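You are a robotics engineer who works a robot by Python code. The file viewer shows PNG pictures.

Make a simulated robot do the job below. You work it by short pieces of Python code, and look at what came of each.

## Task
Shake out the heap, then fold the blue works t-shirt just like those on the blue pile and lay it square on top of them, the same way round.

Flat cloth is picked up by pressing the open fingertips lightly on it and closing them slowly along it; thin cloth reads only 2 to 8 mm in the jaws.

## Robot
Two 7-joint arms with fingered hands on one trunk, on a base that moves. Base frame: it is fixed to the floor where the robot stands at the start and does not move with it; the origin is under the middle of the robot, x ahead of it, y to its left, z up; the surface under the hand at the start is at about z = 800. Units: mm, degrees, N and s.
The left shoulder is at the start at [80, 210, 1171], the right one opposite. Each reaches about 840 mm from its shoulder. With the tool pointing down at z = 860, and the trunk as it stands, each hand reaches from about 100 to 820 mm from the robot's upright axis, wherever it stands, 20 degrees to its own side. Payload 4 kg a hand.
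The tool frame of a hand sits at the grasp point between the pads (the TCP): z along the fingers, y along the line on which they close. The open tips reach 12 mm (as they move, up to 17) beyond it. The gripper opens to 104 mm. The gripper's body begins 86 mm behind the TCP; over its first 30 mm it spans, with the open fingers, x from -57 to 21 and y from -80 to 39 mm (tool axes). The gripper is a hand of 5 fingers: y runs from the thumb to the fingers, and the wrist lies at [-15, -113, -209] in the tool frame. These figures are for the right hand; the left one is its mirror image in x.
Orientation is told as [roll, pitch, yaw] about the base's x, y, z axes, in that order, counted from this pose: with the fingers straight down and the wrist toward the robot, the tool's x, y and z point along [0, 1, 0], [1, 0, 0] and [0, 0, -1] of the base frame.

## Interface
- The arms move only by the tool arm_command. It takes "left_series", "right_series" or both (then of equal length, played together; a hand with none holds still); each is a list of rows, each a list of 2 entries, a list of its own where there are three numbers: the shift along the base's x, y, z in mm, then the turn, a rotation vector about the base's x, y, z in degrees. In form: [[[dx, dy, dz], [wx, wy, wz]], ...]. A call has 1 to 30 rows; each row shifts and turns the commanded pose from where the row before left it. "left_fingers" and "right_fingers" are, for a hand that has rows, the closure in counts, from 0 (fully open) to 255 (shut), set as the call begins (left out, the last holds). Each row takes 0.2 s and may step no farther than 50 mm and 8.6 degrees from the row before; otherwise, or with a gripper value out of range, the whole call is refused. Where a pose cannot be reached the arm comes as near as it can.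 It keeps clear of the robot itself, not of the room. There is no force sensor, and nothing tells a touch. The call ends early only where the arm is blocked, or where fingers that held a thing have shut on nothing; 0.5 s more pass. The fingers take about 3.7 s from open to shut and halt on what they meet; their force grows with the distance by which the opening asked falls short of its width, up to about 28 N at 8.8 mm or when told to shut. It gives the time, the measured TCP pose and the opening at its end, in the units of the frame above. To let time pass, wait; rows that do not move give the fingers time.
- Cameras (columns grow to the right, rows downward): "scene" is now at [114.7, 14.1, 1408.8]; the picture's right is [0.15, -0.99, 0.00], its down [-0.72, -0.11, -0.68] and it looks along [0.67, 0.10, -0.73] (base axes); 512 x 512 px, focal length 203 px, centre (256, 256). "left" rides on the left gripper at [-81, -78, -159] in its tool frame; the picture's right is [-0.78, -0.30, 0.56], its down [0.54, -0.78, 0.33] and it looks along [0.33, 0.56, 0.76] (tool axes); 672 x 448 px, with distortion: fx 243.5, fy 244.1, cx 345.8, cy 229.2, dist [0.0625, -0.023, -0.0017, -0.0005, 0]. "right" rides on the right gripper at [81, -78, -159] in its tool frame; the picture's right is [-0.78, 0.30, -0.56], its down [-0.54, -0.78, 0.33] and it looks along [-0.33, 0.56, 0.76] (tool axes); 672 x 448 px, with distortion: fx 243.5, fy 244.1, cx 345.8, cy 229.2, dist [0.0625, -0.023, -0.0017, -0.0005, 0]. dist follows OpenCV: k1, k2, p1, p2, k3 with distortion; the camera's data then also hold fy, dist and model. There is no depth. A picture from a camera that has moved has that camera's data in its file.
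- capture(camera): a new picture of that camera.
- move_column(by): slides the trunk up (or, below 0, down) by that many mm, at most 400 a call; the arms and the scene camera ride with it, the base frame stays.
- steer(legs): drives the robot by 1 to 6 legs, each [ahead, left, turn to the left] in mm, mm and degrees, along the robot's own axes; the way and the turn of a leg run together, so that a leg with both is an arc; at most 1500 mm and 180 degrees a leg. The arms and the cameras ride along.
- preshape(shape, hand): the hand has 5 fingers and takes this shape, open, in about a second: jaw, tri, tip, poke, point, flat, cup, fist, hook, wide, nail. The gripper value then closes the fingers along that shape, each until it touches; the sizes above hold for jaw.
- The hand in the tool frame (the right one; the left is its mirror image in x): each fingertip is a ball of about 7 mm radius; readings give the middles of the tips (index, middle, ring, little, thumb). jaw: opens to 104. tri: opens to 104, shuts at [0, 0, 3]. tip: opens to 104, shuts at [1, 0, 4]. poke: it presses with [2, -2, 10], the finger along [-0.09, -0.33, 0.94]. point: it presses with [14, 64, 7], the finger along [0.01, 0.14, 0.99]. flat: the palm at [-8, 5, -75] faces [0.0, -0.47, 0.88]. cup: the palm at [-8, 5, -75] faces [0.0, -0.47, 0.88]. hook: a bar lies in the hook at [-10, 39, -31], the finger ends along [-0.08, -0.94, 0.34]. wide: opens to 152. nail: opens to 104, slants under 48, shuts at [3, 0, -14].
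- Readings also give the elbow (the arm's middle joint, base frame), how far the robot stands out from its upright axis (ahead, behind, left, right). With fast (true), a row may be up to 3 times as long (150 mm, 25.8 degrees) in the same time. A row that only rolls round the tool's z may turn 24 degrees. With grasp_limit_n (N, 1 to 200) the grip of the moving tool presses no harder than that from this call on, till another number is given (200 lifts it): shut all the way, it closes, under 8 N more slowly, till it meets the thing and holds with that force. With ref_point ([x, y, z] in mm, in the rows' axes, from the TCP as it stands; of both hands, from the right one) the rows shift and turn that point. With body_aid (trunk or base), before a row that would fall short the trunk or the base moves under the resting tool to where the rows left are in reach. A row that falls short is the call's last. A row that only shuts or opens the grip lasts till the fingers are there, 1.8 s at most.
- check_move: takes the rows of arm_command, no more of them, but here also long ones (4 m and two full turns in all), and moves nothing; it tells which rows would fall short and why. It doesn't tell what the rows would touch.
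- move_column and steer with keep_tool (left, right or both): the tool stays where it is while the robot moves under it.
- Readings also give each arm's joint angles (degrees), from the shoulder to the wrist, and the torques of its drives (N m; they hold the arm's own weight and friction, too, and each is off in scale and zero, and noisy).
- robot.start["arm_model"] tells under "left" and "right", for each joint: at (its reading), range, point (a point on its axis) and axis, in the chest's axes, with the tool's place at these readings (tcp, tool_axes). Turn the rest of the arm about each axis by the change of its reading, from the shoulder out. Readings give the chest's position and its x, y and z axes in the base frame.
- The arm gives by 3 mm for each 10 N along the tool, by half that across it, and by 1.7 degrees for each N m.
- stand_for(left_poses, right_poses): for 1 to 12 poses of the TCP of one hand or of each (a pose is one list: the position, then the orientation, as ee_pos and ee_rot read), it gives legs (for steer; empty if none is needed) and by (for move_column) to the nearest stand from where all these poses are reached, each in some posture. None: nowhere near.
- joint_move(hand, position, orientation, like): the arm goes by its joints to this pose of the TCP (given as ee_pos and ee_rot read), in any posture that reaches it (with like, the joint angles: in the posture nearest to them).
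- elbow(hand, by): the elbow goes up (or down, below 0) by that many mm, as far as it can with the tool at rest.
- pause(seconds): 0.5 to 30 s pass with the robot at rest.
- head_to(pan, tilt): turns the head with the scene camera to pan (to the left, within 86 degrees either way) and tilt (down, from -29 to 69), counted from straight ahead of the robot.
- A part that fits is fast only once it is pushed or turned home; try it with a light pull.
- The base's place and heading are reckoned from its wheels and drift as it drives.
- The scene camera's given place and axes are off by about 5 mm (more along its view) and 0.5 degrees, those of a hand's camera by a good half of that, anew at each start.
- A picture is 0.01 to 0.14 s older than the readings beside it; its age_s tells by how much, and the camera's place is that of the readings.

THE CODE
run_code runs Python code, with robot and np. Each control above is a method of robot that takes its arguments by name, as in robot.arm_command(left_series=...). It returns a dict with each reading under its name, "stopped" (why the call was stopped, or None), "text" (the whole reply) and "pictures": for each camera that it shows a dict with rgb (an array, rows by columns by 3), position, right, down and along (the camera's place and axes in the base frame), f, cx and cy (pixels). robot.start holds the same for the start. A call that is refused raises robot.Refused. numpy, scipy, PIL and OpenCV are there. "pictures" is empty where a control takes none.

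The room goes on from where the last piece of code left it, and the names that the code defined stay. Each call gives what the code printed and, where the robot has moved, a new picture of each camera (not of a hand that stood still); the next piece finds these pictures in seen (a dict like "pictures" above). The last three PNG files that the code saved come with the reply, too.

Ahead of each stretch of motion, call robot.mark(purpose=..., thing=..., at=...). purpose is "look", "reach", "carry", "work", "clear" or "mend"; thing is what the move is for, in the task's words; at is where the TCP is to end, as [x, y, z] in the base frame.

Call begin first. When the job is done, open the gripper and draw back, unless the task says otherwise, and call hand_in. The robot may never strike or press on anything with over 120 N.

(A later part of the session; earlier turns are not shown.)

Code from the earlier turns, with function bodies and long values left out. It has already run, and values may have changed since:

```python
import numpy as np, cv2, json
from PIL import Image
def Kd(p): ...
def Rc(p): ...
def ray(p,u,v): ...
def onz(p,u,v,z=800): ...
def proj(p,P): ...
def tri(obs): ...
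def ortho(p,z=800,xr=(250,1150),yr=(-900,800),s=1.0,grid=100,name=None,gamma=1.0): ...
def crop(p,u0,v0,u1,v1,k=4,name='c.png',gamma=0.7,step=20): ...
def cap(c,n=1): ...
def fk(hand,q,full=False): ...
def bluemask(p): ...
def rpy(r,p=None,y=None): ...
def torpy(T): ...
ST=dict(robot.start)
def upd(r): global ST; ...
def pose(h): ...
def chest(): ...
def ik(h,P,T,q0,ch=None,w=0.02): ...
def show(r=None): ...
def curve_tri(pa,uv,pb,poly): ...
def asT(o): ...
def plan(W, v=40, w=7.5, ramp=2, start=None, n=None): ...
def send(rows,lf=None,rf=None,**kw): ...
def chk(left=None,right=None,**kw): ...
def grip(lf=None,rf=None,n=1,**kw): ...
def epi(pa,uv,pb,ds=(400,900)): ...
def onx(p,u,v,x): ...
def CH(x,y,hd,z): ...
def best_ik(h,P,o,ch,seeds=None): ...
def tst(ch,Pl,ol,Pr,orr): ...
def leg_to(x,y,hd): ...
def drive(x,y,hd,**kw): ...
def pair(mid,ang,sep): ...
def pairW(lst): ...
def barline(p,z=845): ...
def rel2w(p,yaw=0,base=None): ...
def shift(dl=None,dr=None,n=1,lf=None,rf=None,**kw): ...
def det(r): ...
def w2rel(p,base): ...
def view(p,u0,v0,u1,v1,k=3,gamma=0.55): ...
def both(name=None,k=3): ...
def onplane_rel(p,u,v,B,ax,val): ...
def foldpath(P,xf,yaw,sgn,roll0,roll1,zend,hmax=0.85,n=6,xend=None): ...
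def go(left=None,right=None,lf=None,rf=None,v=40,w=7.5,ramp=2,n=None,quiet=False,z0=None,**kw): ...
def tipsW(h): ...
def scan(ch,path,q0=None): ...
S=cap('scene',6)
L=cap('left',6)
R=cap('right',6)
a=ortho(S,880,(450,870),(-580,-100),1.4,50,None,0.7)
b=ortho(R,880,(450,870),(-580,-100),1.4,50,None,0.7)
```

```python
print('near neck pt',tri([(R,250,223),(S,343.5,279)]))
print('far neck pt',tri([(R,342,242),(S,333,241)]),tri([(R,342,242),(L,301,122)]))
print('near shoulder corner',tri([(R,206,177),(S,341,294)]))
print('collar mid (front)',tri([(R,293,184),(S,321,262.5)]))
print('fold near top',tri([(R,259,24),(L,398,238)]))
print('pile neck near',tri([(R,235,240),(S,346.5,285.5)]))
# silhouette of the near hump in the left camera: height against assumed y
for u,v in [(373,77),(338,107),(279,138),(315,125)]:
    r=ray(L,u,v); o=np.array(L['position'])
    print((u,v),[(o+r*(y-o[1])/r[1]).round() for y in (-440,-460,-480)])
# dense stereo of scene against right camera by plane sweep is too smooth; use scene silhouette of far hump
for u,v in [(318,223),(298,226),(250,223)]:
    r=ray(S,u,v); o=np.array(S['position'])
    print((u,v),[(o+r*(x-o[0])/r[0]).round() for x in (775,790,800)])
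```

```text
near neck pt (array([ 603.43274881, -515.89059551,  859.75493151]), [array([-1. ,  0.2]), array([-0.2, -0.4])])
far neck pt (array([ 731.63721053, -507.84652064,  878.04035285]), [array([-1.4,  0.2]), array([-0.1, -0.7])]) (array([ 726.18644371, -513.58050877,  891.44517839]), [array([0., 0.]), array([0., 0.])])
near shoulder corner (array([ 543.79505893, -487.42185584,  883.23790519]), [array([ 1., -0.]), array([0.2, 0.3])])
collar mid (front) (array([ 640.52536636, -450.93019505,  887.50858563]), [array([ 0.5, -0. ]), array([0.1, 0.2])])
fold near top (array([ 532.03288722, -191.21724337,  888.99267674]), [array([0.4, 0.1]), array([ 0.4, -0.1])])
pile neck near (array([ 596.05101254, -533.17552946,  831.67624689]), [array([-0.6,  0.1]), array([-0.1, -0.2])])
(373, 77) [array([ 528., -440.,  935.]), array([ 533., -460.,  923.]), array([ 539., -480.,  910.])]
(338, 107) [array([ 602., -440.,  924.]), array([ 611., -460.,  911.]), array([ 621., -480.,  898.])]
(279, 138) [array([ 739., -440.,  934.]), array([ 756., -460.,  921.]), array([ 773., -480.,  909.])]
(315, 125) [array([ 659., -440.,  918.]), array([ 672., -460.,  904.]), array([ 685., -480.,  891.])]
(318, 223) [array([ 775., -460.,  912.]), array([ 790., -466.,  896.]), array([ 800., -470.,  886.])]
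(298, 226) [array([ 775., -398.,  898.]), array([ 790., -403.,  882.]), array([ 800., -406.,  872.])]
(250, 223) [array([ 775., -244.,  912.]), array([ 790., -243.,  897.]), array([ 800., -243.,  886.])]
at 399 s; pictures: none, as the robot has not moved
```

```python
robot.mark(purpose="work",thing="shoulders of the folded blue t-shirt",at=[660,-468,886])
Wl=[([550,-360,990],[0,0,-82]),([563,-458,945],[0,0,-88]),([563,-460,922],[0,0,-90])]
Wr=[([730,-500,985],[0,0,84]),([755,-457,945],[0,0,88]),([755,-457,922],[0,0,90])]
go(left=Wl,right=Wr,lf=228,rf=228,v=32)
both('b.png')
go(left=[([563,-470,886],[0,0,-90])],right=[([755,-467,886],[0,0,90])],v=8)
det(ST)
S=cap('scene',4); R=cap('right',4)
crop(S,200,200,370,330,6,'o.png',0.6); crop(R,0,40,420,448,3,'a.png',0.5)
```

```text
t 402.7 stopped: None base [212.6, -261.0, -0.1] chest z 1153.4
  left [563.2, -460.5, 921.5] [0.0, 0.2, -89.7] w 12.6 q [-2.7, 83.5, -87.4, 87.0, 83.3, -55.4, -0.2] elb [592.0, -46.0, 1119.0]
  right [754.3, -457.4, 922.0] [0.1, -0.4, 89.9] w 10.2 q [44.3, 87.4, -90.5, 65.1, 123.5, -76.2, -74.1] elb [493.0, -696.0, 1140.0]
t 404.6 stopped: None base [212.6, -261.0, -0.1] chest z 1153.9
  left [562.7, -470.5, 886.6] [-0.1, -0.2, -90.2] w 12.6 q [-4.4, 79.3, -89.9, 84.2, 80.3, -51.7, -1.8] elb [589.0, -55.0, 1098.0]
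  right [755.4, -467.3, 886.9] [0.2, 0.1, 89.9] w 10.5 q [44.4, 84.3, -93.2, 63.1, 122.4, -74.3, -77.8] elb [492.0, -695.0, 1125.0]
left [562.7, -470.5, 886.6] [-0.1, -0.2, -90.2] 12.6 [[-6.4, 12.8, 3.9], [11.4, 13.2, 4.1], [29.0, 13.0, 0.1], [43.2, 15.0, -11.9], [-0.4, -12.8, 2.2]] [-0.27, 11.48, 4.51, 0.81, -0.1, 0.8, 0.0]
right [755.4, -467.3, 886.9] [0.2, 0.1, 89.9] 10.5 [[5.8, 12.5, 4.0], [-11.3, 12.3, 3.7], [-27.9, 12.7, -0.3], [-41.5, 14.8, -11.9], [-0.1, -13.2, 3.1]] [-0.4, 11.62, 3.51, 0.59, 0.48, -0.03, -0.03]
at 405 s; pictures: scene, right, left, b.png, o.png, a.png
```

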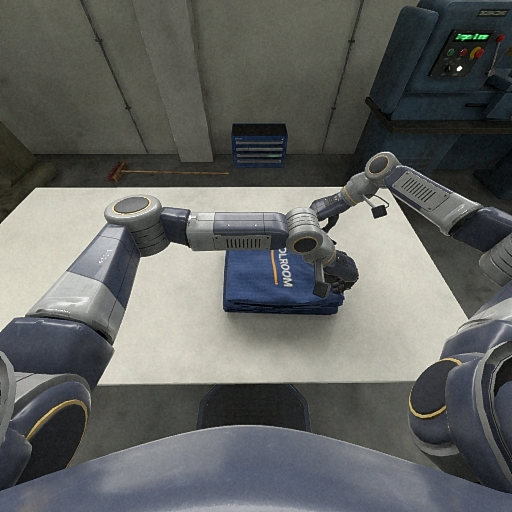

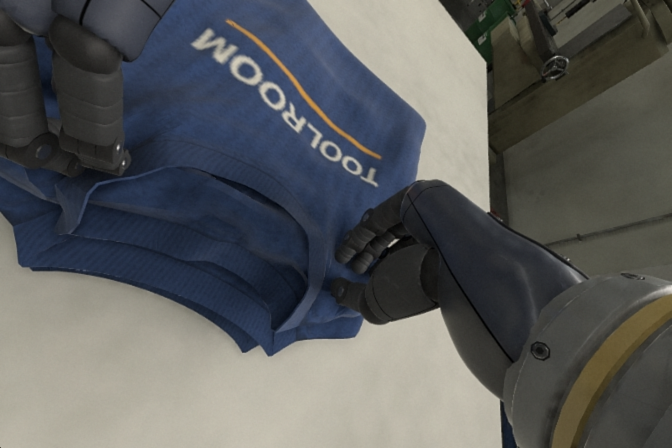

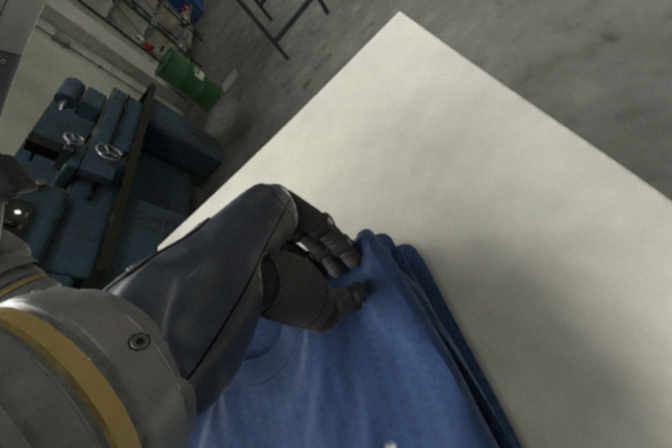

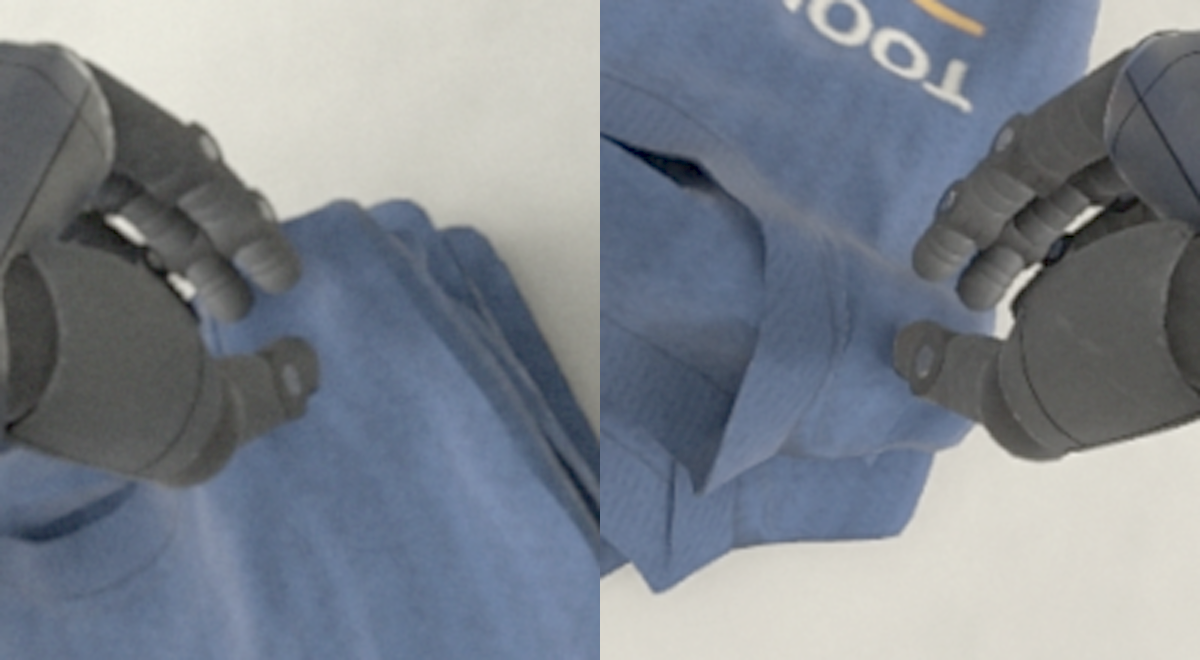

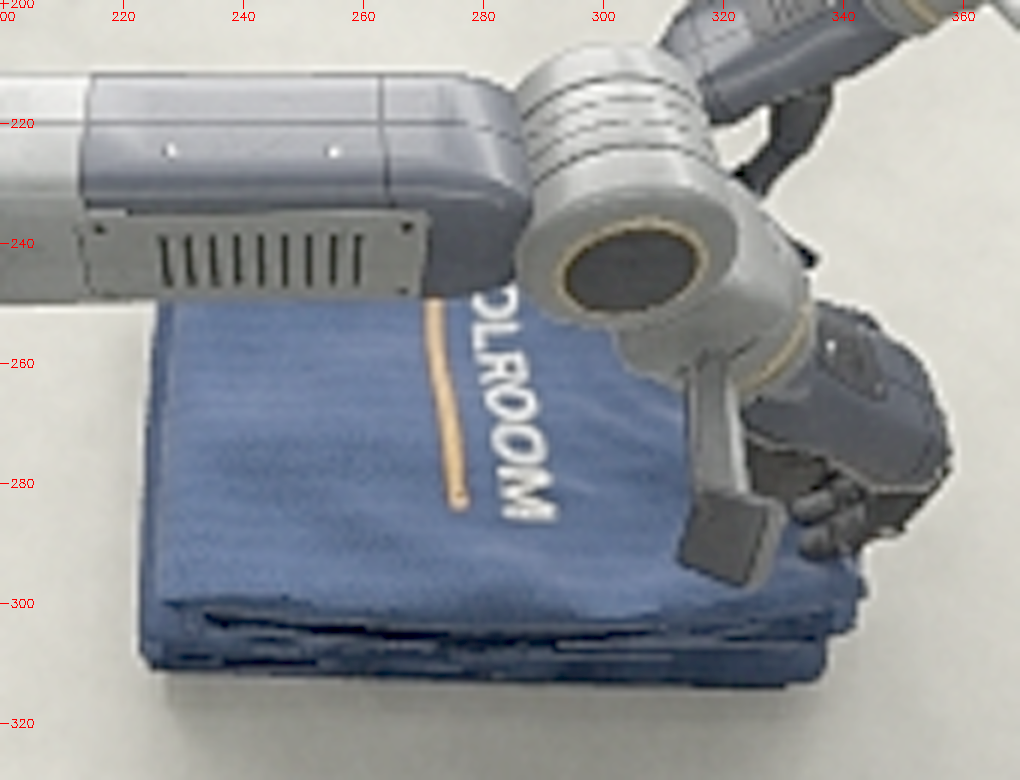

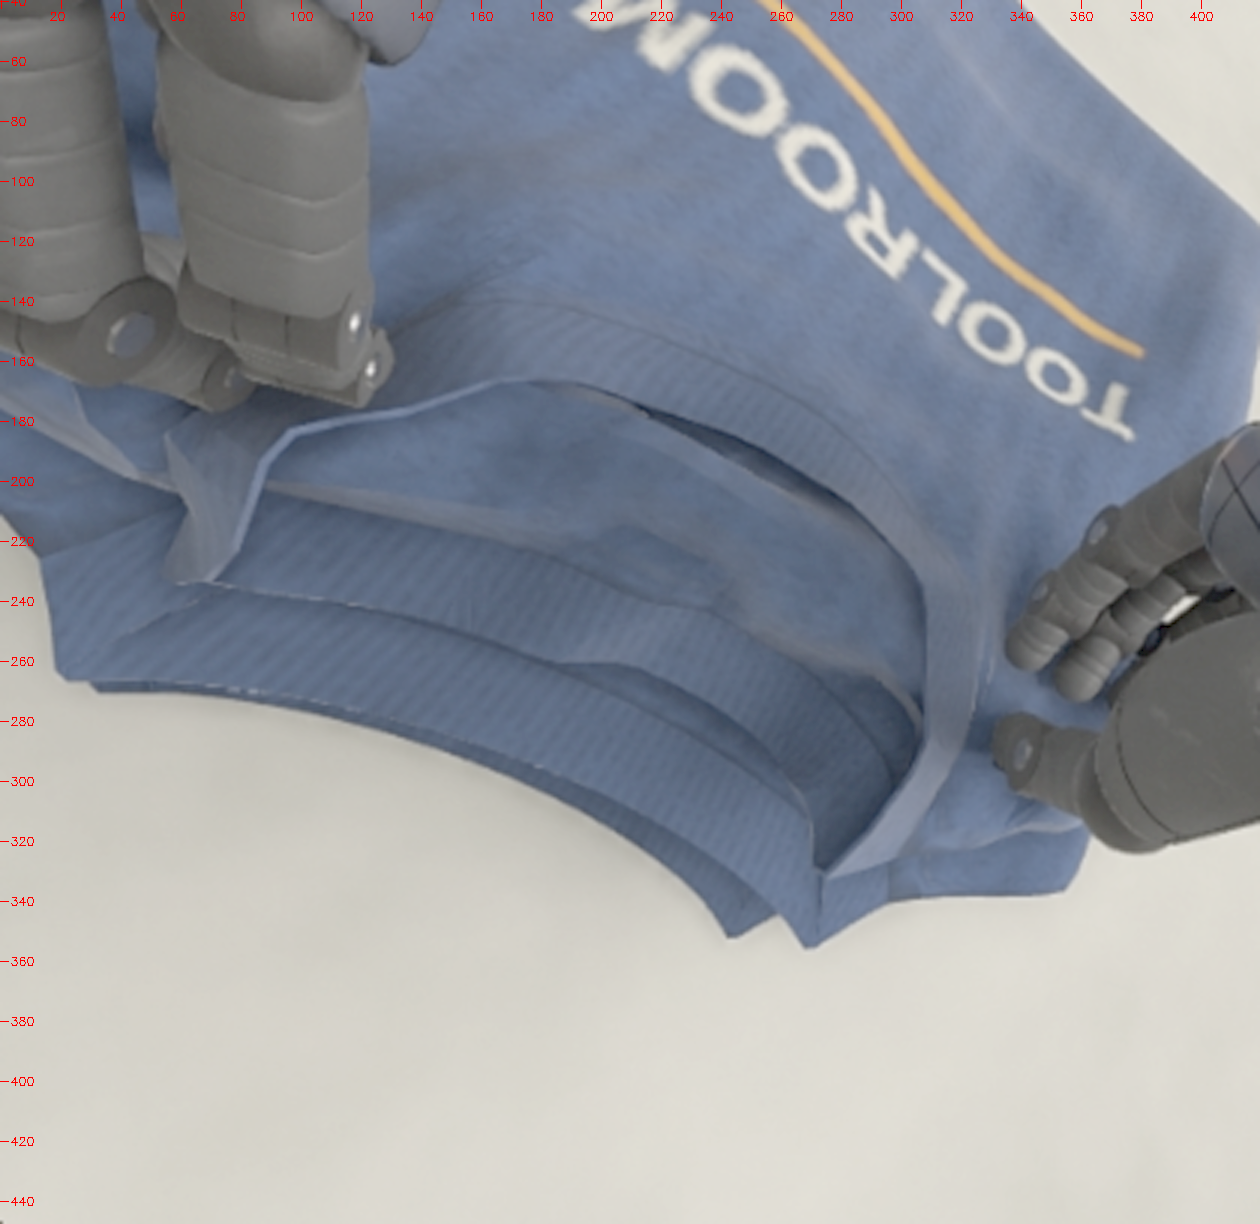

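```python
robot.mark(purpose="clear",thing="blue pile",at=[570,-360,1020])
go(left=[([563,-470,935],[0,0,-90])],right=[([755,-467,935],[0,0,90])],v=20,ramp=1,quiet=True)
go(left=[([550,-380,990],[0,0,-82]),([510,-110,1020],[0,0,-68])],right=[([735,-510,985],[0,0,85]),([640,-620,1020],[0,0,74])],lf=0,rf=0,v=35)
S=cap('scene',6); L=cap('left',6); R=cap('right',6)
a=ortho(S,882,(450,870),(-580,-100),1.4,50,None,0.7); b=ortho(R,882,(450,870),(-580,-100),1.4,50,None,0.7)
Image.fromarray(np.hstack([a,b])).save('o.png')
crop(S,200,200,370,330,6,'a.png',0.6)
crop(L,255,55,425,290,4,'b.png',0.5,20)
```

```text
t 409.4 stopped: None base [212.6, -261.0, -0.1] chest z 1154.1
  left [509.7, -109.6, 1020.5] [0.0, 0.0, -68.1] w 96.2 q [75.7, 80.8, -61.4, 131.9, 109.4, -80.8, -10.0] elb [349.0, 238.0, 1097.0]
  right [640.7, -618.9, 1020.5] [-0.2, -0.2, 74.4] w 102.3 q [79.6, 96.8, -82.1, 82.1, 130.6, -85.6, -69.9] elb [326.0, -769.0, 1187.0]
at 417 s; pictures: scene, right, left, o.png, a.png, b.png
```

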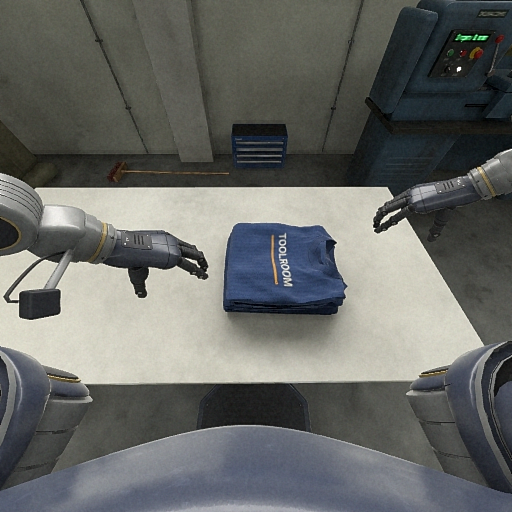

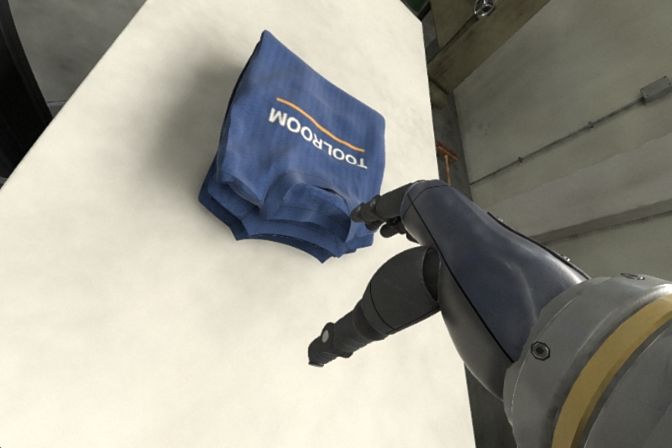

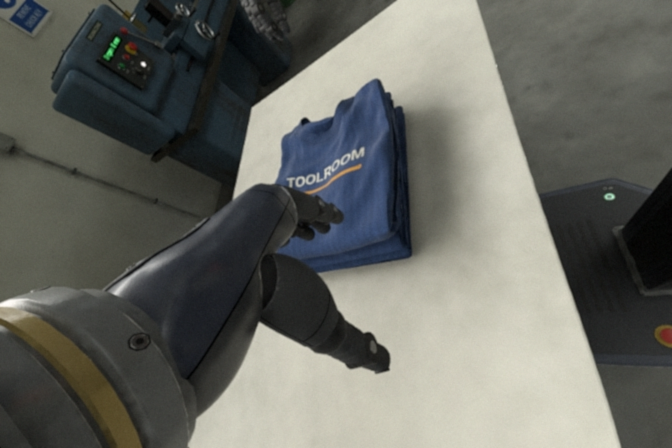

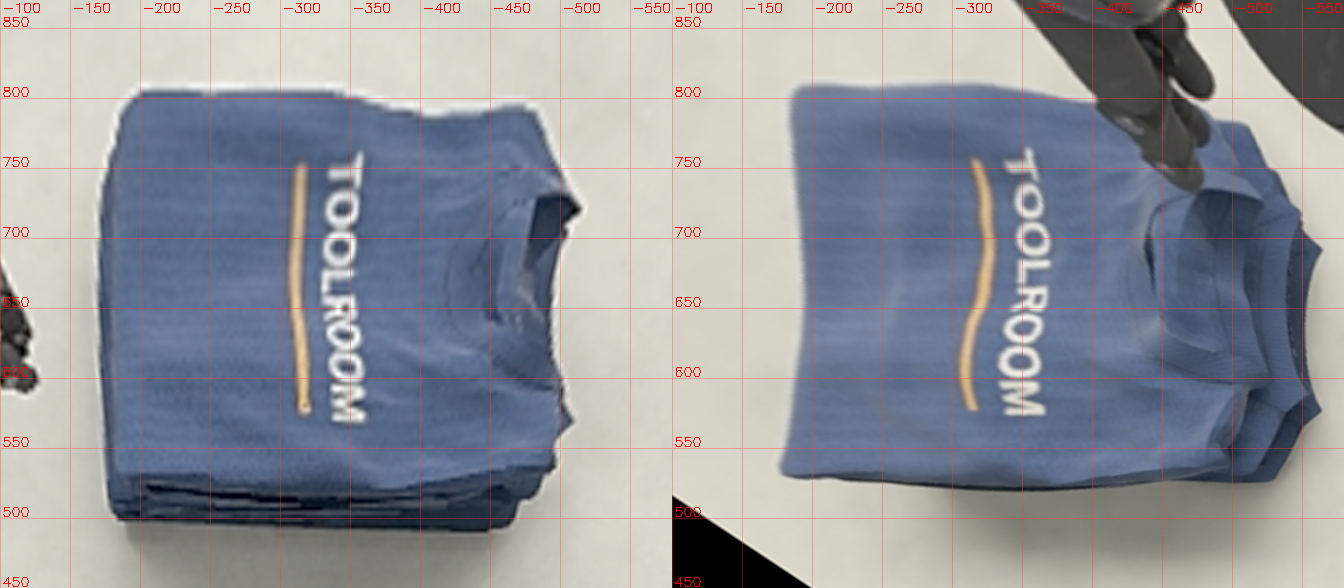

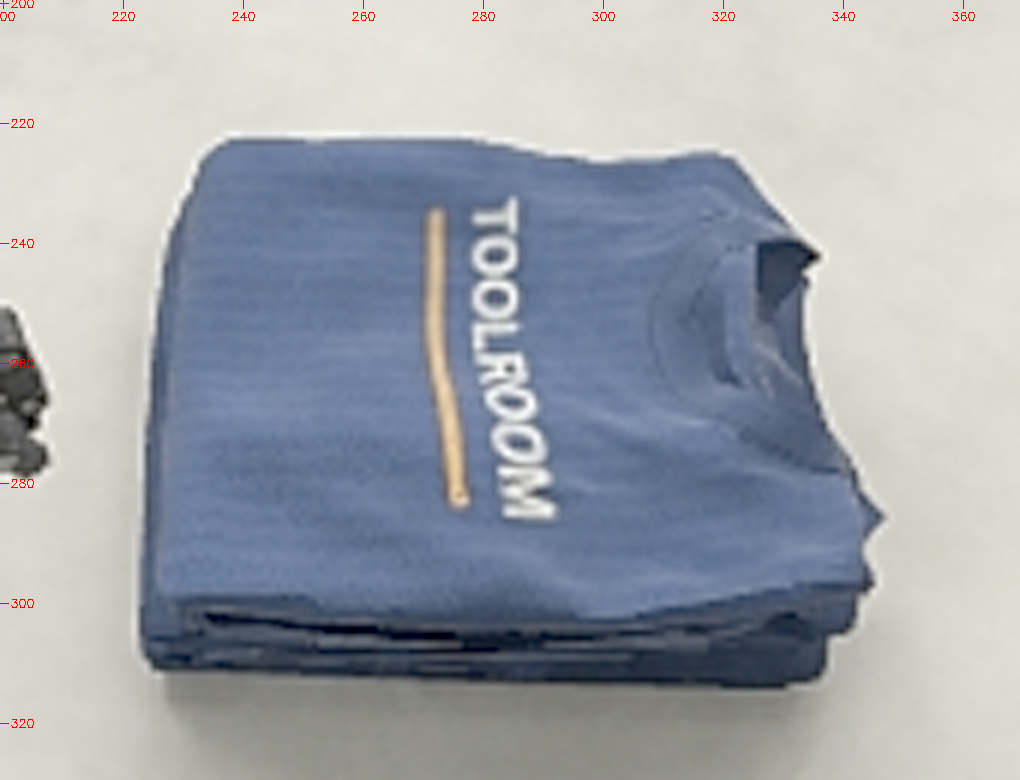

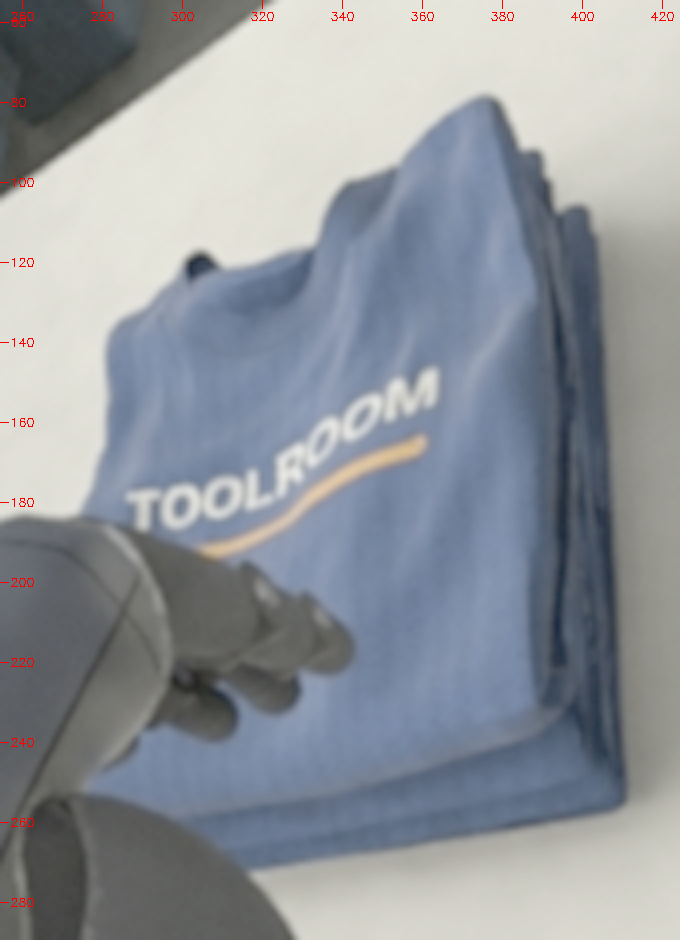

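```python
S3=cap('scene',4)
d=np.abs(S3['rgb'].astype(int)-S['rgb'].astype(int)).mean(2)[215:320,215:355]
print('max diff over the pile',d.max(),'mean',d.mean())
print('mine stripe',onz(S3,272,234.5,882).round(),onz(S3,275.7,284,884).round(),' (top shirt before: (748,-314) and (568,-317))')
print('pile near bottom corners',onz(S3,225,310,810).round(),onz(S3,336,313,810).round())
show()
```

```text
max diff over the pile 10.333333333333334 mean 1.3495238095238096
mine stripe [ 753. -314.  882.] [ 574. -316.  884.]  (top shirt before: (748,-314) and (568,-317))
pile near bottom corners [ 528. -173.  810.] [ 519. -491.  810.]
t 409.4 stopped: None base [212.6, -261.0, -0.1] chest z 1154.1
  left [509.7, -109.6, 1020.5] [0.0, 0.0, -68.1] w 96.2 q [75.7, 80.8, -61.4, 131.9, 109.4, -80.8, -10.0] elb [349.0, 238.0, 1097.0]
  right [640.7, -618.9, 1020.5] [-0.2, -0.2, 74.4] w 102.3 q [79.6, 96.8, -82.1, 82.1, 130.6, -85.6, -69.9] elb [326.0, -769.0, 1187.0]
at 420 s; pictures: none, as the robot has not moved
```

Request:
hand_in()

```text
Handed in.
```

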